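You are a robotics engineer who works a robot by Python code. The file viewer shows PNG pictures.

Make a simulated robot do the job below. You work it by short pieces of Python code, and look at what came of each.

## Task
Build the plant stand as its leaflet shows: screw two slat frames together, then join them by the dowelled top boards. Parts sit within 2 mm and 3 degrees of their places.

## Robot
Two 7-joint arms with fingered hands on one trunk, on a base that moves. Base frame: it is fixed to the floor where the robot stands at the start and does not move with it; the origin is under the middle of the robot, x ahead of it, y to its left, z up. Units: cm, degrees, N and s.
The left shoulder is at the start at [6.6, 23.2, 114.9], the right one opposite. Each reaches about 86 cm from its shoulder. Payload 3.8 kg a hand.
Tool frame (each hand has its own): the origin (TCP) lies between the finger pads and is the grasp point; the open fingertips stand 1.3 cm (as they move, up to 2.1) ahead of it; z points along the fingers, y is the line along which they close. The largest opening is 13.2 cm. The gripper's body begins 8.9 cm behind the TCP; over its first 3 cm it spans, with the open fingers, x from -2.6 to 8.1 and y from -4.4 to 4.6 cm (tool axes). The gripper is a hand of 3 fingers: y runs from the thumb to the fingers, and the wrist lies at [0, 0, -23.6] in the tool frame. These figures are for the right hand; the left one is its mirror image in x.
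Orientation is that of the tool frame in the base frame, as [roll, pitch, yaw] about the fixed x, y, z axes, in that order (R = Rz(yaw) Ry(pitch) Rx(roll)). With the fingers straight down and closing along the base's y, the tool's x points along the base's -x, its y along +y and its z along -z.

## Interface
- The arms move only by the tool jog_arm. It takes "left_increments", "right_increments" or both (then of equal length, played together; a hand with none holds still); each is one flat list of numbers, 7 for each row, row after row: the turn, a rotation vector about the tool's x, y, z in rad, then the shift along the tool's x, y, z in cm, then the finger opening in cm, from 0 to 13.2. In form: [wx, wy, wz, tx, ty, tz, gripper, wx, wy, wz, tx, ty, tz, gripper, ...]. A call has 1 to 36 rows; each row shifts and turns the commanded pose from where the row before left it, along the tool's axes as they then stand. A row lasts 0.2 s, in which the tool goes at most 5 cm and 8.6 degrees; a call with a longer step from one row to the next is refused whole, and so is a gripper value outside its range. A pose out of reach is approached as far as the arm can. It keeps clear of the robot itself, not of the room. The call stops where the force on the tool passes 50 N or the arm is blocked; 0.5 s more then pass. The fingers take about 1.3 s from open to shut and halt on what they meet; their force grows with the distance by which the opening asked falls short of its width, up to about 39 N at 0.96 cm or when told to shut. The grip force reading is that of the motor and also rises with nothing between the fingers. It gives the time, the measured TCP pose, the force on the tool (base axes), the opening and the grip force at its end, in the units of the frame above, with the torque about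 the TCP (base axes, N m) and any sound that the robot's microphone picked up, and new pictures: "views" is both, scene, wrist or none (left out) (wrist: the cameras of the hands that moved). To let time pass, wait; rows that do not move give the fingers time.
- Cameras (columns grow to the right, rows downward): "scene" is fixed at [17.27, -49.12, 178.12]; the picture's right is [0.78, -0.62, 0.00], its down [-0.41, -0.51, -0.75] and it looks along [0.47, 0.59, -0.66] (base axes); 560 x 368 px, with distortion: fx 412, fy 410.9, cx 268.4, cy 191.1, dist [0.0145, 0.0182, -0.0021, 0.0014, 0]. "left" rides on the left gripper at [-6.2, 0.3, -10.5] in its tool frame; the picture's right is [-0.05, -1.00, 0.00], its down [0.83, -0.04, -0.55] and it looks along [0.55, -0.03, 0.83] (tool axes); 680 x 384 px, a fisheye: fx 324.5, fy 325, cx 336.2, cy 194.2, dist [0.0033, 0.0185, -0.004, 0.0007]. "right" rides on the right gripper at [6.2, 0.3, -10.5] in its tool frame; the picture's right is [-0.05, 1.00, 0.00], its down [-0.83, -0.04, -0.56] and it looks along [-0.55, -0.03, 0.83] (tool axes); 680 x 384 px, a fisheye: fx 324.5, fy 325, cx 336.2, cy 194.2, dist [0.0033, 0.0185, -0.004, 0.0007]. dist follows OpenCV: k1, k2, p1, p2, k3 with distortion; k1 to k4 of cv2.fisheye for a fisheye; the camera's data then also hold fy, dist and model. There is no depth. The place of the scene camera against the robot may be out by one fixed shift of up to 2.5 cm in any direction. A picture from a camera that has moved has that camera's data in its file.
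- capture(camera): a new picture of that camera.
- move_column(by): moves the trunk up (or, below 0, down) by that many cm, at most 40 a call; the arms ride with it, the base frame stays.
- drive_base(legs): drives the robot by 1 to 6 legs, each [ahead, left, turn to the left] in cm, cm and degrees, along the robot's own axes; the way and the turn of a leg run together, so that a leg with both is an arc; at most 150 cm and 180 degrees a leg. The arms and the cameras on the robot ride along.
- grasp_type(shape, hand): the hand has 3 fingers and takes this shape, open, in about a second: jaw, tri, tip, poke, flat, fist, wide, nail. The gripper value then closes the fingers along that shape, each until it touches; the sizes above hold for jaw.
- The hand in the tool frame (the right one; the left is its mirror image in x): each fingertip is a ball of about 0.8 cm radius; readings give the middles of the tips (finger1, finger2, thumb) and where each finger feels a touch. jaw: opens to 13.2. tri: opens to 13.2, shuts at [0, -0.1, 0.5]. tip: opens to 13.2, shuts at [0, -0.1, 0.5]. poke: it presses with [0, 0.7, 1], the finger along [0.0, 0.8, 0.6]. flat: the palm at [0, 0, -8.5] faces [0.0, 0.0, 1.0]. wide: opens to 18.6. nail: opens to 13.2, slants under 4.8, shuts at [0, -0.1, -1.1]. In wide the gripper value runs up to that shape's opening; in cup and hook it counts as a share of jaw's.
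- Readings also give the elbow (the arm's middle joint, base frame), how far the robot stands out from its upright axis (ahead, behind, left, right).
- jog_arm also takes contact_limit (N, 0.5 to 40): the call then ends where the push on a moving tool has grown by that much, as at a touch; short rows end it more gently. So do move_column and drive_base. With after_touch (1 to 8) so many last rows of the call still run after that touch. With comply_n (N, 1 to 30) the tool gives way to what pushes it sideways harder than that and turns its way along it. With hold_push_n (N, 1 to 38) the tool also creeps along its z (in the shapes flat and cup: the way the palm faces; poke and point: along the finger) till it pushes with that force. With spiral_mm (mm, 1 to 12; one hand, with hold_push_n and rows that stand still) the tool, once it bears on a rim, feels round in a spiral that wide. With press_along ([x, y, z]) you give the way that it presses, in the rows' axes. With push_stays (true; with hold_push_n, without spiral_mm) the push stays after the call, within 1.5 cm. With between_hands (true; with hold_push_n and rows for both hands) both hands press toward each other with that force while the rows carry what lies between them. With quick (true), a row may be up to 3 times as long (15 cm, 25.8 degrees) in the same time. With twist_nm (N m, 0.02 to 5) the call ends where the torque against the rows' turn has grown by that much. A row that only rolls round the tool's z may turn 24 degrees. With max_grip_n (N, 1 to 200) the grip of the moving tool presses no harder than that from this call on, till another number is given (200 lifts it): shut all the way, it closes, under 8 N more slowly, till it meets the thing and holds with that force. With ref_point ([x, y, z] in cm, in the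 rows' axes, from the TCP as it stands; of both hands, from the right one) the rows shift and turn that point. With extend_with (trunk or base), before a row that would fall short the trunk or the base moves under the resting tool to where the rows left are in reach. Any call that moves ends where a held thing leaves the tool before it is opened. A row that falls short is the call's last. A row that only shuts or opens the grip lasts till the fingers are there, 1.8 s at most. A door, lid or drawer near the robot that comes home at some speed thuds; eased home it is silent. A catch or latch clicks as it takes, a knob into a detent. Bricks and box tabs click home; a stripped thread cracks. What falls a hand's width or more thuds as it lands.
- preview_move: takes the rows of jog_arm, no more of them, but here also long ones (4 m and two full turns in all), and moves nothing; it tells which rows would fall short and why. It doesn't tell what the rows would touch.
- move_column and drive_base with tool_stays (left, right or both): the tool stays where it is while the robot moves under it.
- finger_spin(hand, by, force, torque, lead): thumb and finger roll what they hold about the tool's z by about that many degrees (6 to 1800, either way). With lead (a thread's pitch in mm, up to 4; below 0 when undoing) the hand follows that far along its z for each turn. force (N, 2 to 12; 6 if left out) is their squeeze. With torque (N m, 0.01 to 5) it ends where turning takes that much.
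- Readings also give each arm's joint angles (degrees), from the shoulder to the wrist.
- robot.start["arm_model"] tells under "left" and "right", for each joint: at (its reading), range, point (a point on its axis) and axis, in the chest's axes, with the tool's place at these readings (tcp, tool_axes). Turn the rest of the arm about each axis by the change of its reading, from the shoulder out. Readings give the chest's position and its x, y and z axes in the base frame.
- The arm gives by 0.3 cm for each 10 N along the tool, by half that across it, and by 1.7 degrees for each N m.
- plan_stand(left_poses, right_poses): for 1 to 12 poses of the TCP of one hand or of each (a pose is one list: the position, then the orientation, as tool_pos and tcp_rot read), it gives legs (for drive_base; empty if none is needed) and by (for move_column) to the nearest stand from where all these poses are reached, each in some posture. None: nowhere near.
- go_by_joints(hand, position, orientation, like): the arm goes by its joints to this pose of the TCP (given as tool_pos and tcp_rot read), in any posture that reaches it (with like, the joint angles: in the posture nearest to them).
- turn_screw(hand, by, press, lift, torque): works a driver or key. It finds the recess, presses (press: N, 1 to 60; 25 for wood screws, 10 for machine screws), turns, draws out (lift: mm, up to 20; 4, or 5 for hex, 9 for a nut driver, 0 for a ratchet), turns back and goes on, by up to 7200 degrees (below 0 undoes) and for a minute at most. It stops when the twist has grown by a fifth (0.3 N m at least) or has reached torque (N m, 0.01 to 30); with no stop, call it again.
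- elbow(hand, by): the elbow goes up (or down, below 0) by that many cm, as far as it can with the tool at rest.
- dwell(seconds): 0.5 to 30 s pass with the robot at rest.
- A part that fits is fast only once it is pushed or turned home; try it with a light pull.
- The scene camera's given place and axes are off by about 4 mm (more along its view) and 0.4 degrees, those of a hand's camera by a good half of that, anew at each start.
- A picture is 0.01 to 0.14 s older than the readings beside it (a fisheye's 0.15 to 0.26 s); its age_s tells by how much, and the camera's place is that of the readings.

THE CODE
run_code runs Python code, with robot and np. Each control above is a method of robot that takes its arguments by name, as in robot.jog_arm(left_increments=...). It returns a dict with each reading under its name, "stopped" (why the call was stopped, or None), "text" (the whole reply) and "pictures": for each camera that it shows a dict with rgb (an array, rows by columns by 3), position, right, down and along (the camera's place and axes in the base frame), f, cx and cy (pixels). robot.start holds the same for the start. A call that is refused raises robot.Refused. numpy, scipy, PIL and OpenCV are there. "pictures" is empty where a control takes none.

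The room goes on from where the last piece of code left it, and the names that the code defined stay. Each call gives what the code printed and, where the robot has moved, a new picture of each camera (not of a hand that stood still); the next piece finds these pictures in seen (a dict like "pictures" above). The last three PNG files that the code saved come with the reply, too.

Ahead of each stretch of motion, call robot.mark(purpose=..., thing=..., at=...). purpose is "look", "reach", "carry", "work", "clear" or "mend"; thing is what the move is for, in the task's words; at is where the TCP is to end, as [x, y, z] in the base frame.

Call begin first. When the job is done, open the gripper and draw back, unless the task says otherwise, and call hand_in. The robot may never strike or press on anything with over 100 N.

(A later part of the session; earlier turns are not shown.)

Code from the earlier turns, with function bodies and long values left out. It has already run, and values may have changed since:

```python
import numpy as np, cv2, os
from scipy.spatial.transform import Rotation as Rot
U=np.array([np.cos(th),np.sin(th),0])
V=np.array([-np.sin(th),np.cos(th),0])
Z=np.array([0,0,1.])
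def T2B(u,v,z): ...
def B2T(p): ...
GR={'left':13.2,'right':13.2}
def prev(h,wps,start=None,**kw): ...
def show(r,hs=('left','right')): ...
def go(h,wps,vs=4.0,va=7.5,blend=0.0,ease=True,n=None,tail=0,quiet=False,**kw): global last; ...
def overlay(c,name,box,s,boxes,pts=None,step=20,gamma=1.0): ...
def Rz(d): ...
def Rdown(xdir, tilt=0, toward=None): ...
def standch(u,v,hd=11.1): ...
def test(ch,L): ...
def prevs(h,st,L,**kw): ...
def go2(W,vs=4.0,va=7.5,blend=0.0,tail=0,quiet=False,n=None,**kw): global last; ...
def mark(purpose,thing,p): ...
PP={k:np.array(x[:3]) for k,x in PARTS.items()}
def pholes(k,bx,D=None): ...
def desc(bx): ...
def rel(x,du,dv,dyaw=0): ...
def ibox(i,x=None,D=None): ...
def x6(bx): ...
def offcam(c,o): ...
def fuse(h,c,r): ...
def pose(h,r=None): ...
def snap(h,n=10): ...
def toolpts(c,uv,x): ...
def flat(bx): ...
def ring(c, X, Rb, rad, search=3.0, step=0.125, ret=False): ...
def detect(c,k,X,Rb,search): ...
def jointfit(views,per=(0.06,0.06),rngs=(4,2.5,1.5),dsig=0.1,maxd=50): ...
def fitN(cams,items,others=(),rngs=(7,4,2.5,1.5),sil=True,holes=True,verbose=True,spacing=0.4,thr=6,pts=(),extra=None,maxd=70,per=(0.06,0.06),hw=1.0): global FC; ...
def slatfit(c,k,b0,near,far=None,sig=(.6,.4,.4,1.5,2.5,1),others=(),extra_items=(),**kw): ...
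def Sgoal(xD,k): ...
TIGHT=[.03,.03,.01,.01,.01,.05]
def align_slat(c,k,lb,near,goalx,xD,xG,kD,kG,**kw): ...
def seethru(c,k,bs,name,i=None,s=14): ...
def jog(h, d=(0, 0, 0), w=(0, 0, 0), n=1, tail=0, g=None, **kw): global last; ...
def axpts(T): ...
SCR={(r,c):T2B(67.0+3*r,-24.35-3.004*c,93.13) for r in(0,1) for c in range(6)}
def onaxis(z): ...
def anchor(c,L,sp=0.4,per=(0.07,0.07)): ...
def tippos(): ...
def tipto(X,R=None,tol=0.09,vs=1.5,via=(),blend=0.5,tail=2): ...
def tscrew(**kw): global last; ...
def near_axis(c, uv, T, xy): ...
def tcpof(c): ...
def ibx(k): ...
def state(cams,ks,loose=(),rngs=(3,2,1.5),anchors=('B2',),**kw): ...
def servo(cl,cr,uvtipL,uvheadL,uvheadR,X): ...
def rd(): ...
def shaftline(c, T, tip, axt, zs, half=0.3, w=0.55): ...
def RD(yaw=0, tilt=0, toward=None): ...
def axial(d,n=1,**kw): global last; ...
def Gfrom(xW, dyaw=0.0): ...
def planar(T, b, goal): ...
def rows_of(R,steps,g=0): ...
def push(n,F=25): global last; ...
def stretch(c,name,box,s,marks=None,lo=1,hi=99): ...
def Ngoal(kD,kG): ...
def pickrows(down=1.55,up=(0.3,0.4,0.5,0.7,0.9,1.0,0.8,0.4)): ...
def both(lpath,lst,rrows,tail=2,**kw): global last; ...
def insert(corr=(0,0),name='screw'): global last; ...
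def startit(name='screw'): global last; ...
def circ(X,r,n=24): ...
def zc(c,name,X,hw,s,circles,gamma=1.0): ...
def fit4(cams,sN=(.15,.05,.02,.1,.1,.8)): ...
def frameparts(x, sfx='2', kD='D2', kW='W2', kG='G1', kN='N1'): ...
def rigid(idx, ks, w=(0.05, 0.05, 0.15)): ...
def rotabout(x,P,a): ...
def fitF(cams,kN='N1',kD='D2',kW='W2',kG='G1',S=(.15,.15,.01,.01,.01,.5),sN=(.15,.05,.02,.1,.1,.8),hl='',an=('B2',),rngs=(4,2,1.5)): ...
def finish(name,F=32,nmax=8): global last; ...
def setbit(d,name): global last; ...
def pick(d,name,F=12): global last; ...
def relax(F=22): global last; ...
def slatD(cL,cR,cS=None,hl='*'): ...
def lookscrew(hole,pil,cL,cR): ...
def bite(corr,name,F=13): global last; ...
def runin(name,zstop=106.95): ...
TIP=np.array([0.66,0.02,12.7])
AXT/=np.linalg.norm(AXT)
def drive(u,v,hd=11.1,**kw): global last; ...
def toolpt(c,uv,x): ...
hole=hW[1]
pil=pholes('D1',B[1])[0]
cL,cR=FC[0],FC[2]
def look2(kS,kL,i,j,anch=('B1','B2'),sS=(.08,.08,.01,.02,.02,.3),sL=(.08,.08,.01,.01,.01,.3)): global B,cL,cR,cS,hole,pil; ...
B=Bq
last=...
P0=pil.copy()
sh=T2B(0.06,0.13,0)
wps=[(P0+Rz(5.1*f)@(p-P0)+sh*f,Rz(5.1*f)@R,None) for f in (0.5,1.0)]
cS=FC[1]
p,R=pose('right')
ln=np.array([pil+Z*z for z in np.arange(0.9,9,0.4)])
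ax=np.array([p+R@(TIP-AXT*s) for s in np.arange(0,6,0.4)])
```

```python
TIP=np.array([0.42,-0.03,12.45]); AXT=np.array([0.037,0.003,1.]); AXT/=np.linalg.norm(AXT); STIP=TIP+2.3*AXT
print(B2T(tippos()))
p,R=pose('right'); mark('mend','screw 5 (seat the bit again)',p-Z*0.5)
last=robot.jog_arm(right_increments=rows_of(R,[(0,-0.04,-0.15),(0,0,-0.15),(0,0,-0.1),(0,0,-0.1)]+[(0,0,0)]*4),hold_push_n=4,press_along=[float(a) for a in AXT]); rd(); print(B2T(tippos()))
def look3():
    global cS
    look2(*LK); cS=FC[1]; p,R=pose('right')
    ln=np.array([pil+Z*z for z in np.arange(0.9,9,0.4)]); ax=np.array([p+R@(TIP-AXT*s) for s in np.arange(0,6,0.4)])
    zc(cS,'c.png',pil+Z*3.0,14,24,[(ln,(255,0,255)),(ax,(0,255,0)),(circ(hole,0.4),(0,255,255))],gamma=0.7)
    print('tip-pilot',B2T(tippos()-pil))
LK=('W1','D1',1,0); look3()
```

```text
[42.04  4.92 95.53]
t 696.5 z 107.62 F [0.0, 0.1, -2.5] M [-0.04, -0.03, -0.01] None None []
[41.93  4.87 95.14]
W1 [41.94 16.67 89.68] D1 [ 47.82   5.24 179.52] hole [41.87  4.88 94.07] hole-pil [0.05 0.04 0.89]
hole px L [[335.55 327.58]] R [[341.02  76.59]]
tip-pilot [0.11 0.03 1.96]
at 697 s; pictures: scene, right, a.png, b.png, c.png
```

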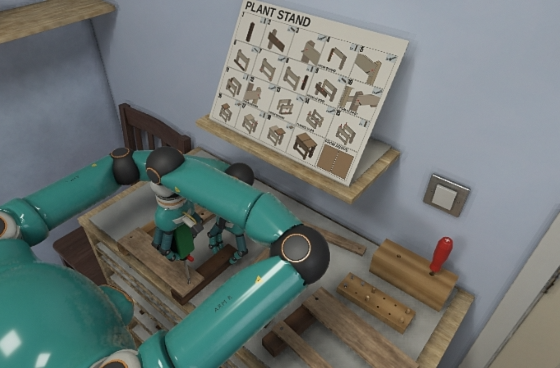

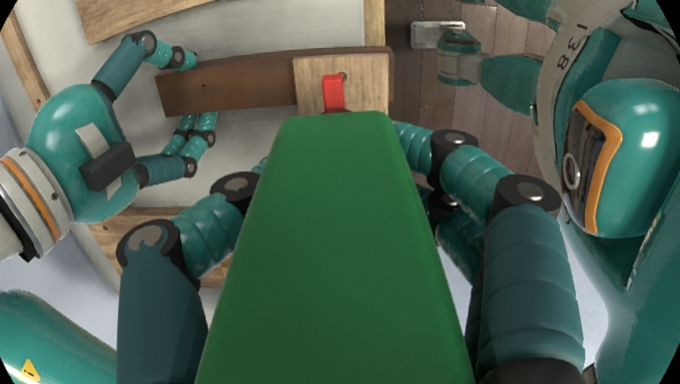

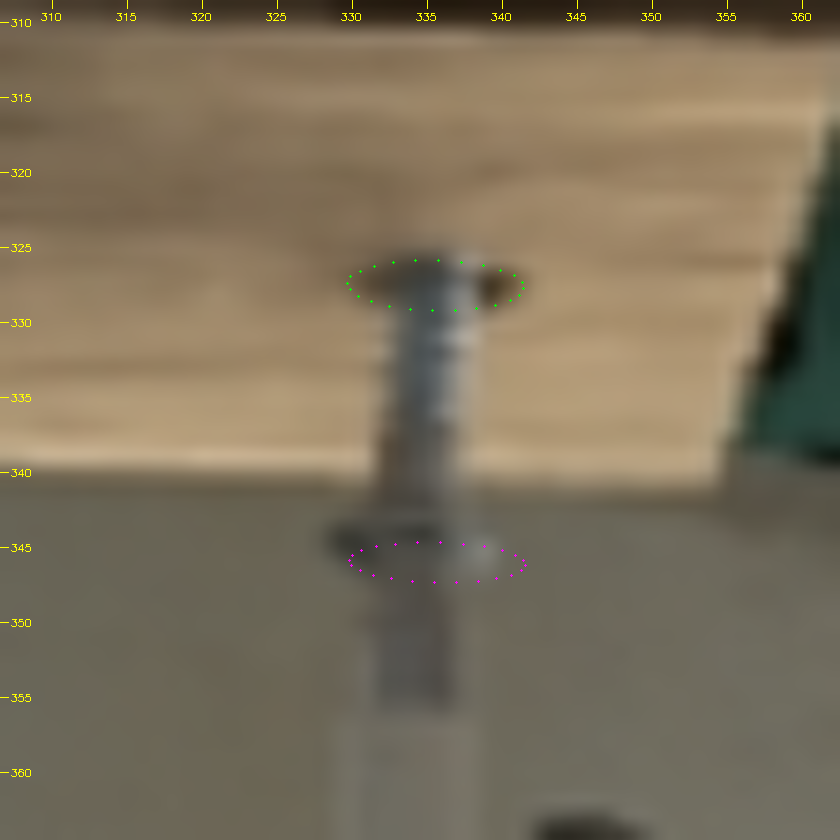

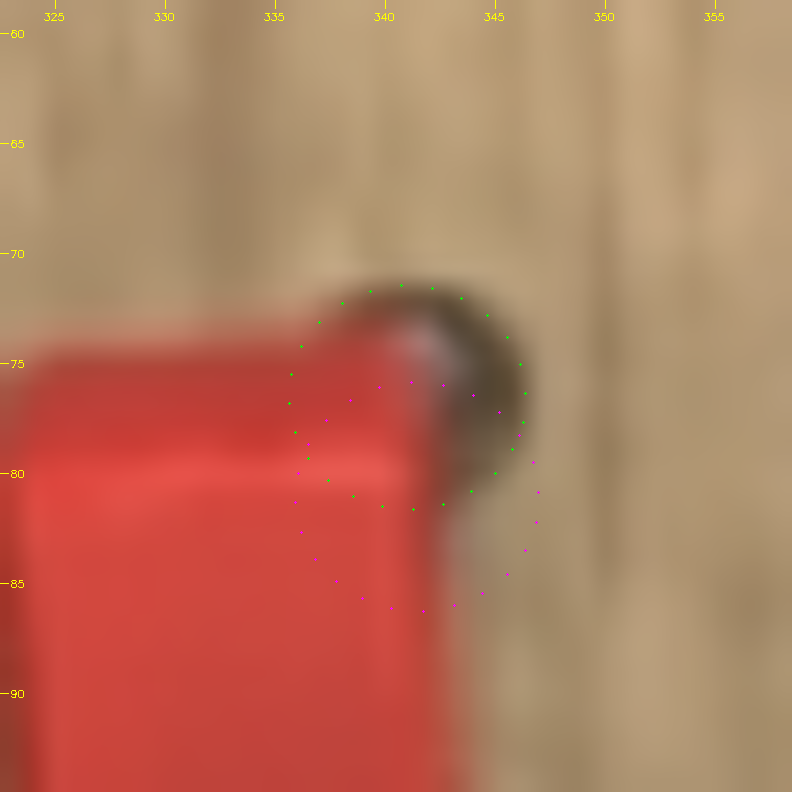

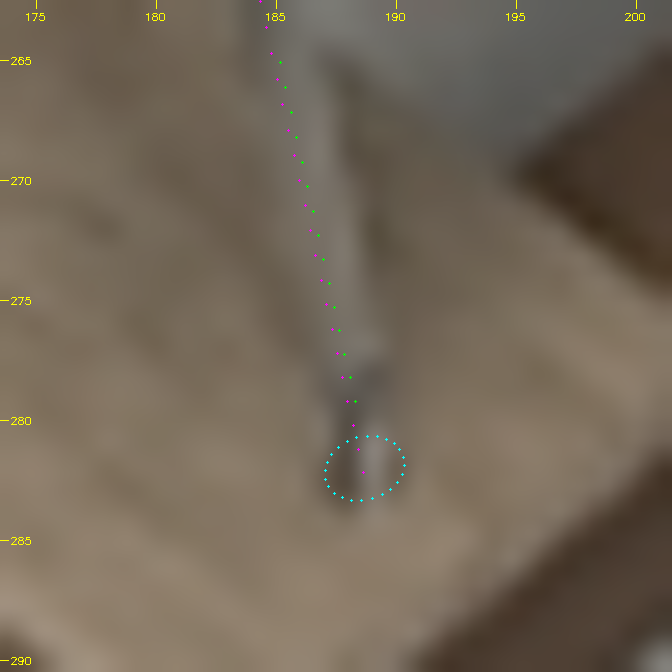

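```python
p,R=pose('right'); mark('mend','screw 5 (stand it upright)',p)
last=robot.jog_arm(right_increments=rows_of(R,[(-0.12,-0.08,0),(-0.12,-0.08,0)]+[(0,0,0)]*3),hold_push_n=4.5,press_along=[float(a) for a in AXT]); rd()
look3()
```

```text
t 697.8 z 107.58 F [-0.6, 1.1, 0.0] M [-0.02, -0.01, -0.01] None None []
W1 [41.9  16.65 89.78] D1 [ 47.82   5.24 179.56] hole [41.86  4.86 94.07] hole-pil [0.03 0.02 0.89]
hole px L [[335.86 327.63]] R [[337.61  80.25]]
tip-pilot [-0.14 -0.13  1.91]
at 698 s; pictures: scene, a.png, b.png, c.png
```

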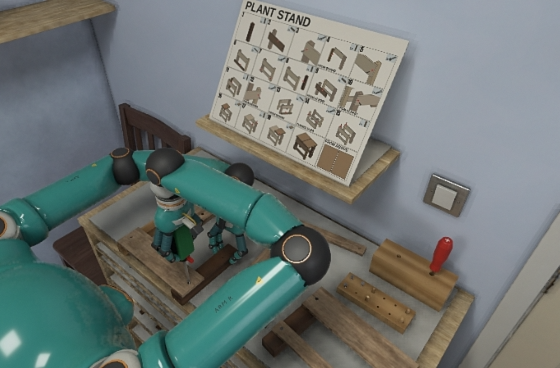

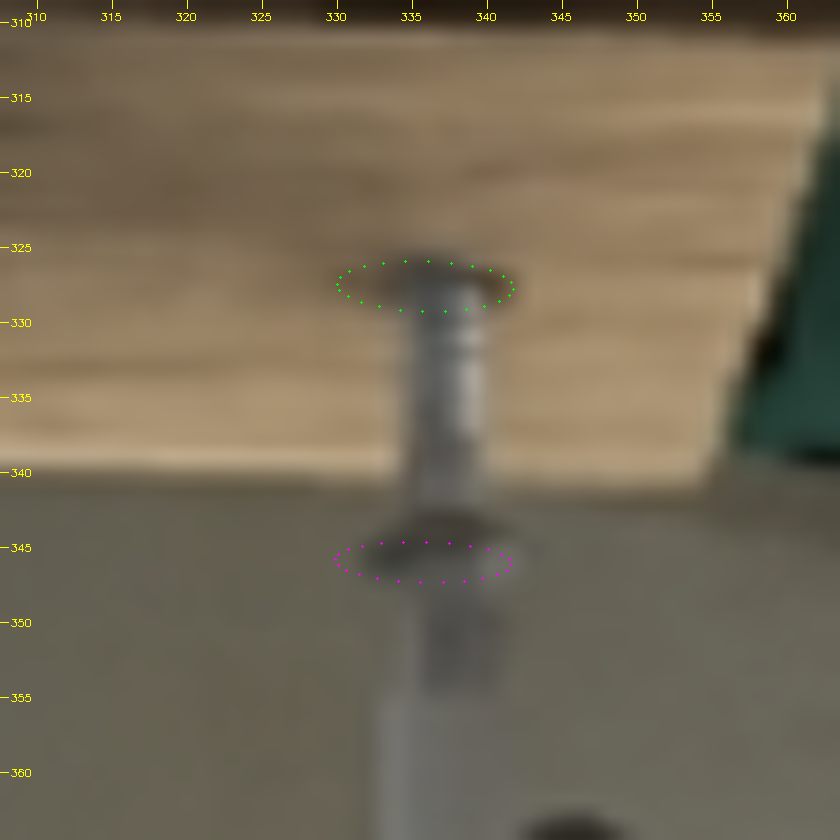

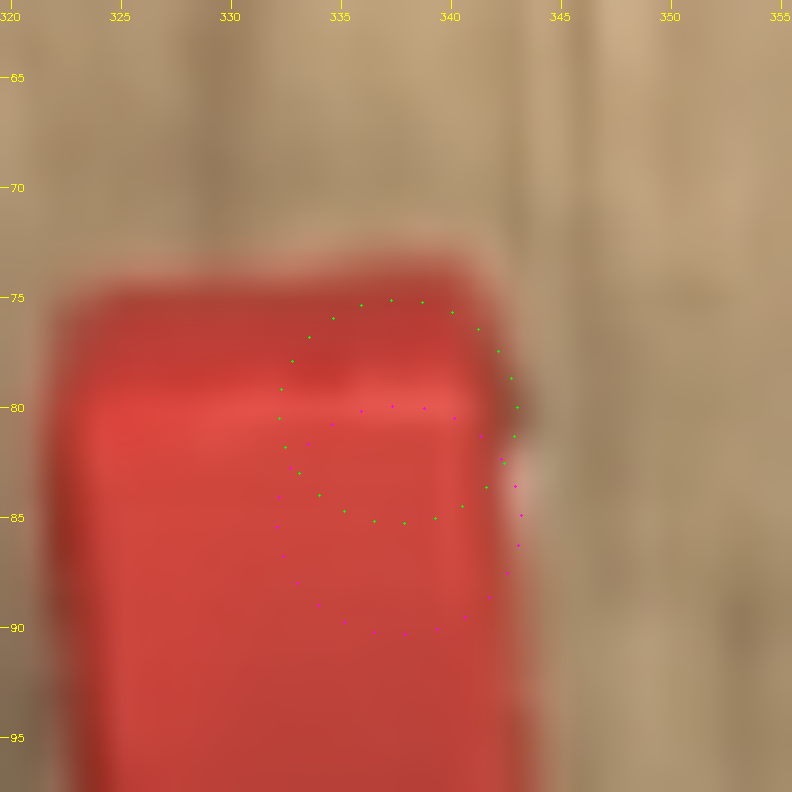

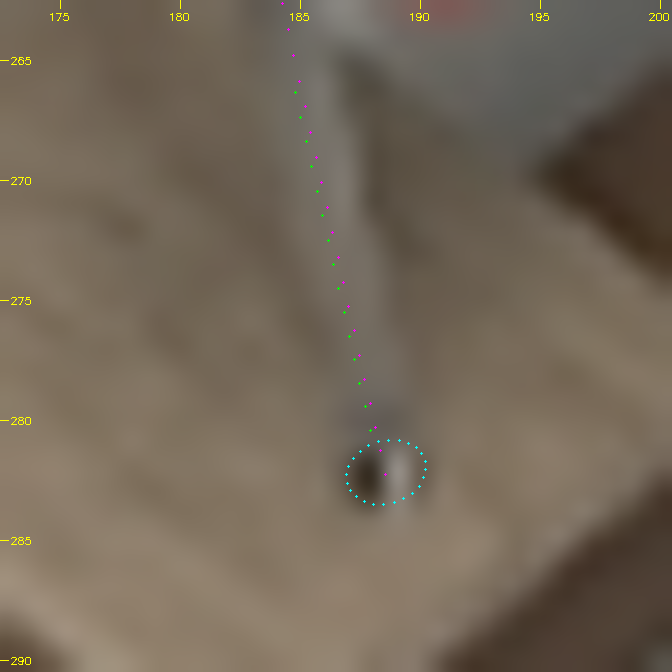

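```python
p,R=pose('right'); mark('work','screw 5 (start its thread)',p-Z*0.4)
push(6,12); print('tip',B2T(tippos()-pil))
if not last['stopped']:
    push(3,12); print('tip',B2T(tippos()-pil))
look3()
```

```text
t 699.2 z 107.42 F [0.5, 0.8, 7.3] M [0.07, 0.0, 0.12] None None []
    ['stops so far: 1, the hardest at 83 N']
tip [-0.09 -0.02  1.78]
t 700.1 z 107.37 F [1.0, -0.6, 8.3] M [0.05, -0.01, 0.08] None None []
    ['stops so far: 1, the hardest at 83 N']
tip [-0.01 -0.04  1.72]
W1 [41.91 16.67 89.64] D1 [ 47.81   5.25 179.34] hole [41.84  4.87 94.07] hole-pil [0.02 0.01 0.89]
hole px L [[335.56 327.7 ]] R [[338.06  79.76]]
tip-pilot [-0.06 -0.05  1.65]
at 707 s; pictures: scene, right, a.png, b.png, c.png
```

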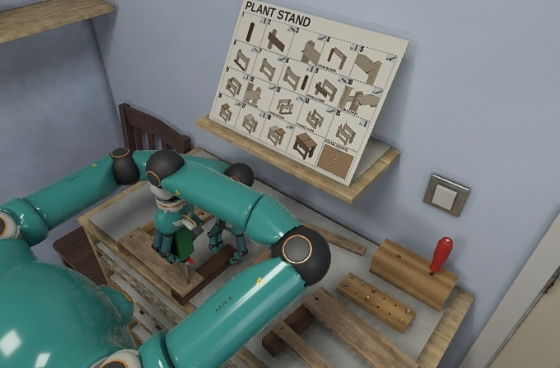

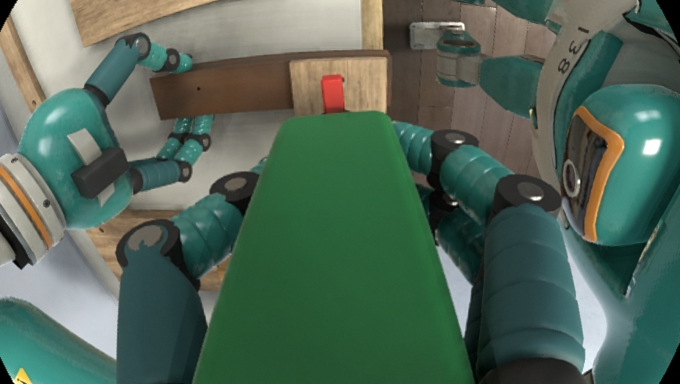

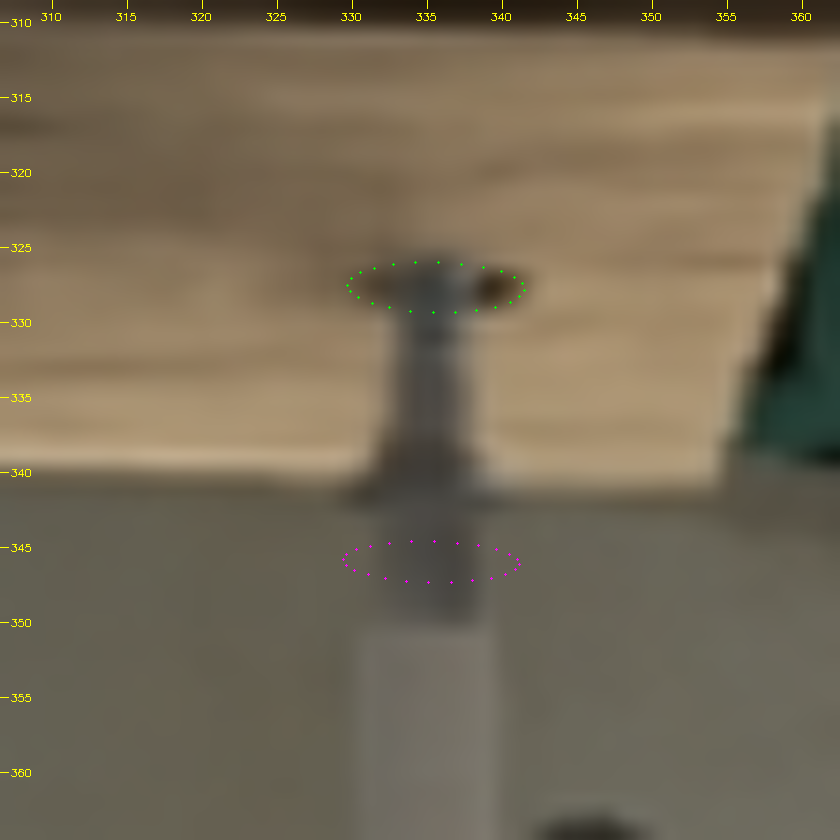

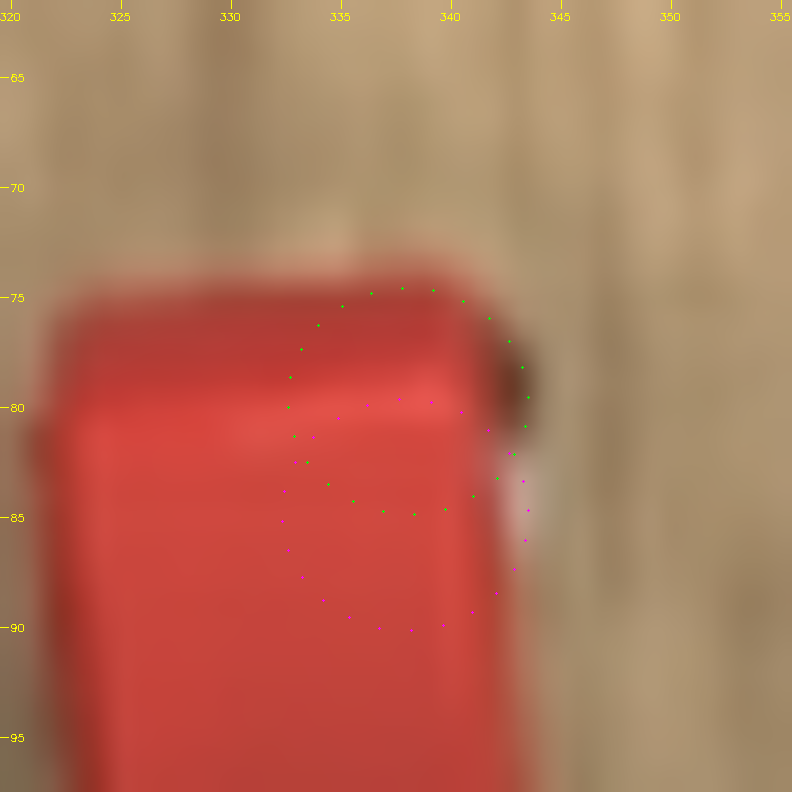

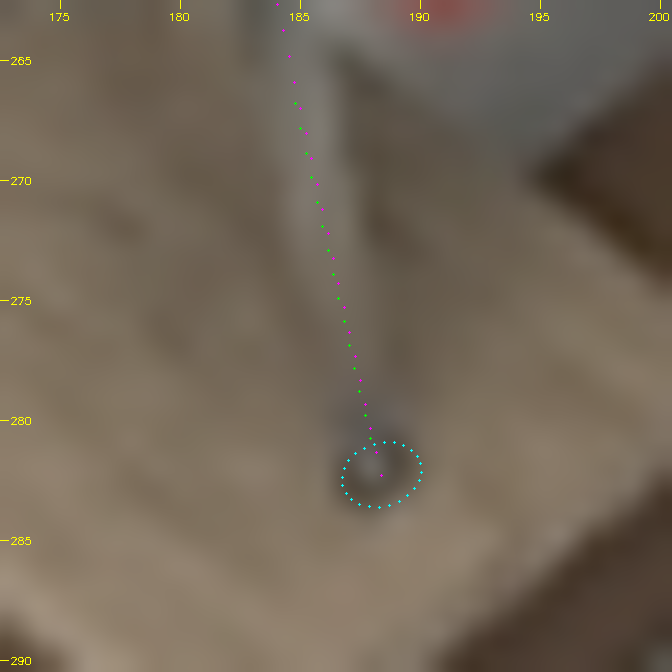

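```python
def push(n,F=25):
    global last
    last=robot.jog_arm(right_increments=[0,0,0,0,0,0,0]*n,hold_push_n=F,press_along=[float(a) for a in AXT]); rd()
    return not last['stopped']
def tipz(): return (np.array(last['right_tool_pos'])+Rot.from_euler('xyz',last['right_tcp_rot'],degrees=True).as_matrix()@TIP)[2]
def home(name):
    # only after the thread has bitten
    global last
    p,R=pose('right'); mark('work',name+' (drive it home)',p-Z*1.1)
    ok=push(4,19); z=tipz()
    for i in range(7):
        if not ok or tipz()<94.3: break
        ok=push(2,23)
        if i>=1 and tipz()>z-0.1: print('not sinking'); ok=False
    for i in range(7):
        if not ok or 'heard' in last['text']: break
        ok=push(4 if i==0 else 2,32)
    print('tip z',tipz().round(2),'clicked','heard' in last['text'])
    rows=[]
    for d in (0.6,0.6,0.6,0.7,0.4,0,0): rows+=[0,0,0]+[float(a) for a in -AXT*d]+[0]
    mark('clear','driver out of '+name,p+Z*1.0)
    last=robot.jog_arm(right_increments=rows); rd()
home('screw 5'); look3(); show(last)
```

```text
t 708.0 z 107.13 F [0.1, -0.4, 13.3] M [0.04, 0.06, 0.17] None None []
t 708.7 z 106.95 F [-0.9, -0.7, 16.0] M [0.0, 0.02, 0.25] None None []
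t 709.4 z 106.79 F [-0.1, -0.8, 18.2] M [-0.02, -0.07, 0.3] None None []
t 710.1 z 106.67 F [0.8, -0.9, 16.7] M [0.02, 0.0, 0.3] None None []
t 711.2 z 106.5 F [-0.5, -1.2, 25.3] M [-0.03, 0.01, 0.45] None None []
t 712.0 z 106.24 F [0.4, -1.1, 25.8] M [-0.12, -0.12, 0.71] None None []
t 712.6 z 106.25 F [-0.3, -1.4, 27.6] M [-0.03, -0.02, 0.81] None None ['heard: click']
tip z 93.8 clicked True
t 714.8 z 107.83 F [-0.2, 0.4, -3.2] M [0.04, 0.01, -0.01] None None []
W1 [41.88 16.67 89.84] D1 [ 47.85   5.24 179.53] hole [41.85  4.87 94.07] hole-pil [-0.01  0.03  0.89]
hole px L [[335.48 327.55]] R [[336.72  80.27]]
tip-pilot [-0.25 -0.15  2.19]
left T [54.9   5.21 92.39] rot [179.8, -15.9, -169.4] F [-0.5, 0.0, 0.5] w 3.73 gf 35.1 J [105.0, 30.5, -69.6, 75.5, -77.5, 99.5, -21.8]
right T [ 41.46   4.43 107.83] rot [-179.1, 3.0, -79.1] F [-0.2, 0.4, -3.2] w 3.39 gf 38.6 J [126.4, 49.6, -66.7, 117.2, -63.8, 91.6, 98.7]
at 715 s; pictures: scene, right, a.png, b.png, c.png
```

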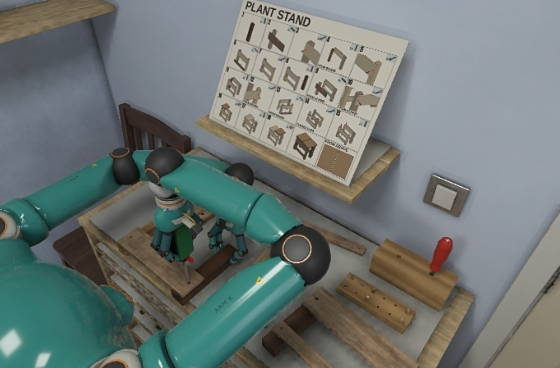

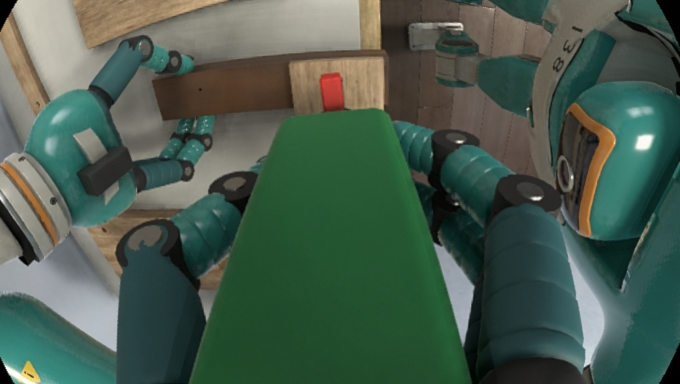

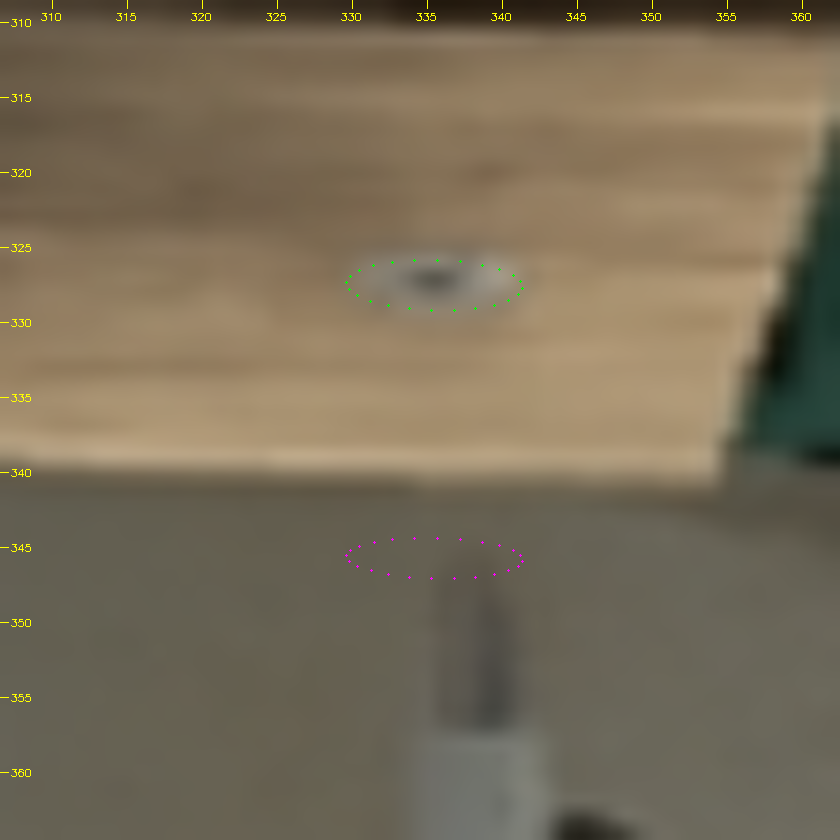

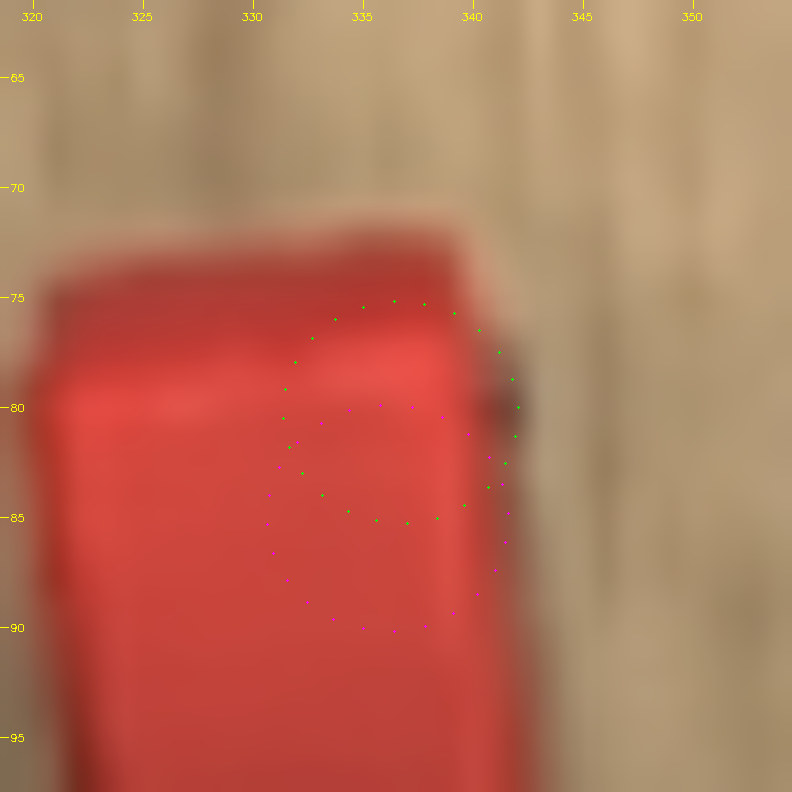

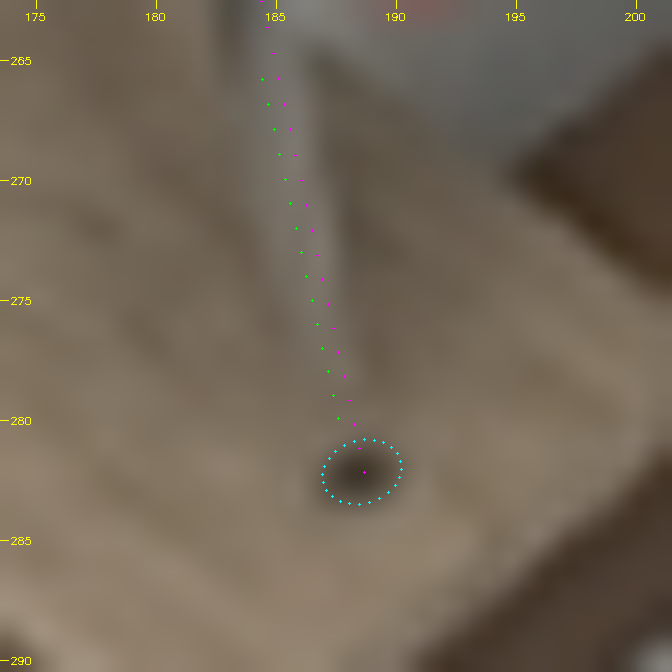

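```python
TIP=np.array([0.48,-0.07,12.45]); AXT=np.array([0.04,0.0,1.]); AXT/=np.linalg.norm(AXT); STIP=TIP+2.3*AXT; RS=RD(0)
PP['W1']=flat(B[0]); PP['D1']=flat(B[1])
B=fitN([cL,cS,cR],[('W1*',ibx('W1'),[.05,.05,.01,.02,.02,.3]),('D1',ibx('D1'),[.05,.05,.01,.01,.01,.3]),('G2',ibx('G2'),[.15,.15,.01,.01,.01,.5]),('B1',ibx('B1'),TIGHT),('B2',ibx('B2'),TIGHT)],rngs=(4,2,1.5))
PP['G2']=flat(B[2]); print('G',B2T(pholes('W1',B[0])[0]-pholes('G2',B[2])[0]))
for st in [(8.2,10),(8.2,13),(8.2,16),(10,13)]:
    ch=standch(*st); print(st)
    test(ch,[('block11','right',(70,-27.3,106),RS),('block10','right',(70,-25.2,106),RD(0,4,-V)),('lightW','right',(41.9,28.4,108),RS),('lightN','right',(53.3,28.4,108),RS),('darkN','right',(53.3,4.8,108),RS)])
```

```text
fit n 642 med 0.22 inl 0.9 holes [[0.0, 0.0], [0.5, -0.1], [-0.4, -0.3], [-0.2, -0.1]] cam [-0.    0.07  0.05  0.03 -0.05  0.01 -0.04  0.01 -0.01 -0.01 -0.03 -0.   -0.14 -0.01  0.08 -0.02 -0.02 -0.03]
  W1* ctr [41.86 16.66 93.62] rpy [-0.   0.  89.9] moved [-0.02 -0.    0.   -0.   -0.    0.07]
  D1 ctr [47.85  5.24 91.69] rpy [  0.    -0.   179.54] moved [-0.   -0.   -0.   -0.    0.    0.01]
  G2 ctr [48.02 28.74 91.68] rpy [ -0.     0.   179.26] moved [ 0.03  0.25  0.    0.   -0.    0.17]
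  B1 ctr [68.39 26.44 91.07] rpy [ 0.   -0.   -0.44] moved [ 0.01 -0.04 -0.01  0.   -0.    0.01]
  B2 ctr [55.77 -8.52 91.08] rpy [-0.    0.    4.06] moved [ 0.02  0.    0.   -0.    0.   -0.01]
G [-0.15 -0.16  0.92]
(8.2, 10)
block11    r [124.  64. -99.  48. -66.  96.   9.] 0.0 0.0 elbow [ 40. -30. 125.]
block10    r [124.  64. -97.  49. -62.  95.  10.] 0.0 0.0 elbow [ 41. -30. 125.]
lightW     r [142.  17. -78.  79. -60.  87.  93.] 0.0 0.0 elbow [ 41.  -2. 131.]
lightN     r [141.  11. -87.  52. -58.  91.  70.] 0.0 0.0 elbow [ 41.   0. 128.]
darkN      r [135.  54. -87.  98. -61.  88.  71.] 0.0 0.0 elbow [ 41. -23. 130.]
(8.2, 13)
block11    r [123.  64. -99.  43. -66.  97.   4.] 0.0 0.0 elbow [ 41. -27. 125.]
block10    r [123.  65. -98.  44. -63.  97.   5.] 0.0 0.0 elbow [ 40. -27. 125.]
lightW     r [141.  22. -78.  86. -60.  86.  95.] 0.0 0.0 elbow [ 42.  -2. 131.]
lightN     r [140.  17. -86.  61. -58.  89.  73.] 0.0 0.0 elbow [ 42.  -0. 129.]
darkN      r [134.  59. -87. 100. -61.  88.  69.] 0.0 0.0 elbow [ 40. -23. 130.]
(8.2, 16)
block11    r [121.  64. -97.  36. -68.  99.  -2.] 0.0 0.0 elbow [ 41. -24. 124.]
block10    r [121.  64. -96.  37. -64.  99.  -1.] 0.0 0.0 elbow [ 41. -24. 124.]
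lightW     r [140.  27. -78.  93. -60.  85.  96.] 0.0 0.0 elbow [ 42.  -2. 131.]
lightN     r [139.  23. -86.  69. -59.  88.  74.] 0.0 0.0 elbow [ 43.  -0. 130.]
darkN      r [134.  63. -87. 103. -61.  89.  67.] 0.0 0.0 elbow [ 39. -22. 130.]
(10, 13)
block11    r [124.  70. -99.  53. -66.  96.   8.] 0.0 0.0 elbow [ 40. -29. 125.]
block10    r [123.  70. -97.  54. -63.  95.   9.] 0.0 0.0 elbow [ 40. -30. 125.]
lightW     r [141.  22. -77.  89. -60.  86.  98.] 0.0 0.0 elbow [ 43.  -2. 131.]
lightN     r [140.  19. -85.  66. -59.  89.  76.] 0.0 0.0 elbow [ 44.  -1. 130.]
darkN      r [134.  60. -86. 104. -60.  88.  72.] 0.0 0.0 elbow [ 42. -24. 130.]
at 715 s; pictures: none, as the robot has not moved
```

```python
for st in [(8.2,13,11.1),(10,14,11.1),(10,17,11.1)]:
    print(st)
    print(prevs('right',st,[((45,4,111),RS),((62,-27.5,109),RS),((70,-27.3,106),RS)],vs=4))
    print(prevs('right',st,[((45,8,111),RS),((41.9,28.4,111),RS),((41.9,28.4,106),RS),((53.3,28.4,109),RS)],vs=4))
    print(prevs('left',st,[((55,10,97),Rdown(-U,16,U)),((55,28.5,97),Rdown(-U,16,U)),((55,28.5,92.4),Rdown(-U,16,U))],vs=4))
```

```text
(8.2, 13, 11.1)
every row is in reach
right fingertips at the last pose, as now bent (base frame): [[73.4, -22.0, 105.3], [72.7, -19.6, 105.5], [77.8, -19.9, 105.6]]
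right hand would fall short: row 10, 11, 12, 13 (row 10: the arm would meet the other arm; short by 0.9 cm and 0.0 degrees; the last pose is in reach with the trunk moved by -5.0 cm; with extend_with the robot looks for a place from which the rows are in reach)
right fingertips at the last pose, as now bent (base frame): [[46.2, 29.5, 108.4], [45.6, 31.8, 108.6], [50.6, 31.6, 108.7]]
every row is in reach
left fingertips at the last pose, as now bent (base frame): [[50.3, 34.2, 91.6], [48.1, 33.7, 92.3], [50.2, 29.0, 92.1]]
(10, 14, 11.1)
every row is in reach
right fingertips at the last pose, as now bent (base frame): [[71.8, -23.2, 105.3], [71.1, -20.9, 105.5], [76.2, -21.2, 105.6]]
right hand would fall short: row 11, 12, 13 (row 11: the arm would meet the other arm; short by 2.1 cm and 0.0 degrees; the last pose is in reach with the trunk moved by -5.0 cm; with extend_with the robot looks for a place from which the rows are in reach)
right fingertips at the last pose, as now bent (base frame): [[44.7, 28.2, 108.4], [44.0, 30.5, 108.6], [49.0, 30.2, 108.7]]
every row is in reach
left fingertips at the last pose, as now bent (base frame): [[48.7, 32.9, 91.6], [46.5, 32.4, 92.3], [48.6, 27.7, 92.1]]
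(10, 17, 11.1)
every row is in reach
right fingertips at the last pose, as now bent (base frame): [[72.3, -26.2, 105.2], [71.7, -23.9, 105.4], [76.7, -24.1, 105.6]]
right hand would fall short: row 11, 12, 13 (row 11: the arm would meet the other arm; short by 0.6 cm and 0.0 degrees; the last pose is in reach with the trunk moved by -5.0 cm; with extend_with the robot looks for a place from which the rows are in reach)
right fingertips at the last pose, as now bent (base frame): [[45.3, 25.2, 108.4], [44.6, 27.5, 108.6], [49.6, 27.3, 108.7]]
every row is in reach
left fingertips at the last pose, as now bent (base frame): [[49.3, 29.9, 91.6], [47.1, 29.5, 92.3], [49.2, 24.8, 92.1]]
at 715 s; pictures: scene
```

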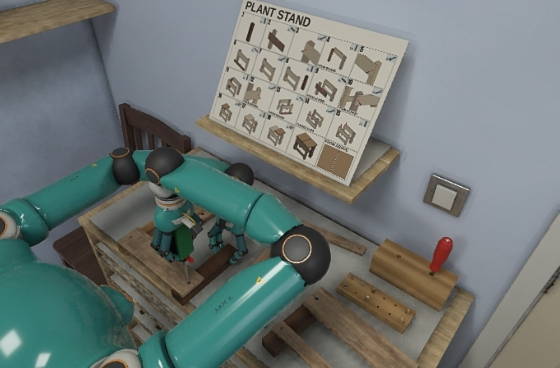

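```python
p,R=pose('left'); pr,Rr=pose('right'); mark('clear','dark leg of frame 2',p+Z*5)
last=robot.jog_arm(left_increments=[0,0,0,0,0,0,3.7, 0,0,0,0,0,0,4.4, 0,0,0,0,0,0,5.4,0,0,0,0,0,0,5.6]); GR['left']=5.6
go2({'left':[(p+Z*3,R,5.6),(p+Z*5+V*3-U*1.5,R,5.2)],'right':[(pr+Z*3-V*3,RS,None)]},vs=2,blend=0.3)
mark('reach','light leg of frame 2; next screw',T2B(55,28.6,92.4))
drive(10,15)
S=SCR[(1,1)]; xg=PP['G2']; g=rel(xg,-7.0,0); ax=Rz(xg[2]-180)@U; Rg=Rdown(-ax,16,ax); pg=T2B(g[0],g[1],92.45)
wl=[(pg+Z*4.5,Rg,5.2),(pg+Z*2.6,Rg,5.2)]
wr=[(T2B(52,-18,98.3)-RS@TIP,RS,None),(T2B(61,-28,96.6)-RS@TIP,RS,None),(S+Z*1.7-U*3.5-V*0.2-RS@TIP,RS,None)]
print(prev('left',wl,vs=3)); print(prev('right',wr+[(S+Z*0.6-RS@TIP,RS,None)],vs=3))
```

```text
left T [53.39  8.16 97.46] rot [179.8, -15.8, -169.5] F [0.7, -0.9, 0.2] w 5.25 gf 0.0 J [109.4, 38.2, -70.4, 83.4, -70.6, 100.5, -19.5]
  err [-0.05 -0.08  0.01] 0.11 t 717.9
right T [ 41.33   1.18 110.8 ] rot [-179.9, 2.5, -78.7] F [-0.6, 1.0, -3.9] w 3.39 gf 38.7 J [127.1, 54.9, -63.9, 117.0, -59.2, 95.7, 94.9]
  err [-0.06 -0.2  -0.03] 0.32 t 717.9
base [ 9.59 14.9   0.  ] 11.1 
left T [55.15 17.33 97.35] rot [179.9, -16.3, -169.2] F [0.1, 0.1, -0.5] w 5.25 gf 0.0 J [109.3, 38.3, -70.3, 83.3, -70.3, 100.5, -19.2]
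right T [ 43.22  10.26 110.7 ] rot [-179.9, 2.5, -78.7] F [0.7, -0.4, -2.7] w 3.39 gf 39.0 J [127.1, 54.8, -64.0, 117.0, -59.2, 95.6, 94.9]
every row is in reach
left fingertips at the last pose, as now bent (base frame): [[48.8, 42.3, 94.2], [46.5, 41.9, 94.8], [49.0, 35.1, 94.7]]
every row is in reach
right fingertips at the last pose, as now bent (base frame): [[71.8, -15.1, 105.6], [71.2, -12.8, 105.8], [76.2, -13.0, 106.0]]
at 720 s; pictures: scene, right, left
```

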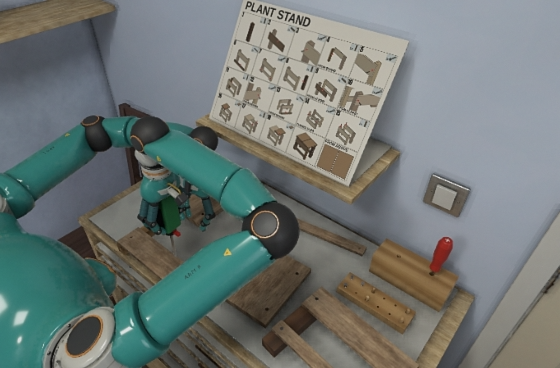

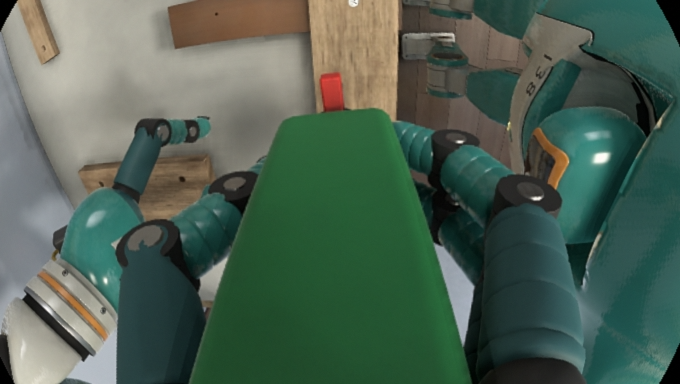

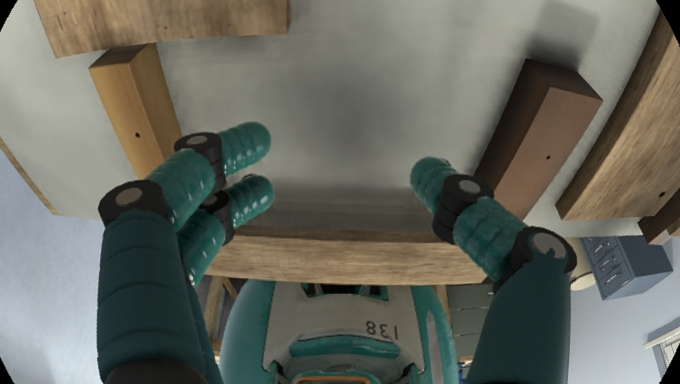

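```python
wl=[(T2B(54.0,21,97.0),Rg,5.2),(pg+Z*4.0-U*0.5,Rg,5.2),(pg+Z*2.6,Rg,5.2)]
mark('reach','next screw in the block; light leg of frame 2',S+Z*0.6-RS@TIP)
go2({'left':wl,'right':wr},vs=3.0,va=8,blend=0.4,tail=0)
go('right',[(S+Z*0.9-U*0.4-RS@TIP,RS,None),(S+Z*0.6-RS@TIP,RS,None)],vs=0.6,blend=0.3,tail=2,contact_limit=4)
cR=snap('right'); cS=snap('scene'); cL=snap('left')
print('tip-screw',B2T(tippos()-S))
def blockview(S):
    cs=[(circ(SCR[(r,c)],0.39),(0,255,0)) for r in (0,1) for c in (0,1)]+[(circ(SCR[(r,c)]-Z*0.93,0.22),(0,255,255)) for r in (0,1) for c in (0,1,3,4)]+[(circ(SCR[(r,2)]+Z*0.44,0.35),(255,255,0)) for r in (0,1)]+[(np.array([tippos()]),(255,0,255))]
    zc(cR,'a.png',S+Z*0.3,62,8,cs)
blockview(S)
B=fitN([cL,cS],[('W1',ibx('W1'),[.1,.1,.01,.02,.02,.3]),('G2',ibx('G2'),[.2,.2,.01,.01,.01,.5]),('D1',ibx('D1'),[.05,.05,.01,.01,.01,.3]),('B1',ibx('B1'),TIGHT),('B2',ibx('B2'),TIGHT)],rngs=(5,3,2,1.5))
print('G',B2T(pholes('W1',B[0])[0]-pholes('G2',B[1])[0])); overlay(FC[0],'b.png',(0,0,680,384),2,B)
```

```text
left T [54.98 28.71 95.09] rot [-180.0, -16.1, -169.7] F [0.0, -0.1, 0.1] w 5.25 gf 0.0 J [101.5, 55.1, -69.0, 95.0, -72.1, 100.2, -26.7]
  err [-0.05 -0.03  0.08] 0.13 t 723.7
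right T [ 66.52 -27.67 107.44] rot [-179.9, 2.7, -78.7] F [0.2, 0.2, -2.5] w 3.39 gf 39.1 J [107.4, 75.7, -66.3, 61.1, -82.4, 106.6, 11.8]
  err [-0.01 -0.09  0.06] 0.39 t 723.7
right T [ 69.84 -27.55 106.19] rot [-179.7, 2.2, -79.2] F [0.5, -0.6, -2.8] w 3.39 gf 38.9 J [108.8, 68.2, -67.8, 48.9, -85.9, 105.3, 6.9]
  err [-0.07 -0.11 -0.06] 0.47 t 726.1
tip-screw [-0.01 -0.13  0.54]
fit n 708 med 0.15 inl 0.9 holes [[-0.4, -0.0], [-0.1, -0.5], [-0.0, 0.2], [0.3, -0.1], [0.3, -0.0]] cam [-0.01 -0.01  0.   -0.01 -0.02  0.04 -0.02 -0.   -0.01  0.   -0.02  0.01]
  W1 ctr [41.88 16.67 93.63] rpy [ 0.    0.   89.85] moved [ 0.    0.    0.   -0.    0.    0.02]
  G2 ctr [48.05 28.81 91.67] rpy [ -0.    -0.   179.21] moved [ 0.04  0.07 -0.    0.    0.   -0.06]
  D1 ctr [47.85  5.24 91.69] rpy [  0.     0.   179.47] moved [-0.   -0.   -0.   -0.   -0.   -0.06]
  B1 ctr [68.37 26.47 91.08] rpy [ 0.    0.   -0.42] moved [-0.   -0.01  0.    0.    0.    0.04]
  B2 ctr [55.78 -8.52 91.08] rpy [-0.   -0.    4.06] moved [ 0.02 -0.   -0.   -0.   -0.    0.  ]
G [-0.15 -0.23  0.93]
at 726 s; pictures: scene, right, left, a.png, b.png
```

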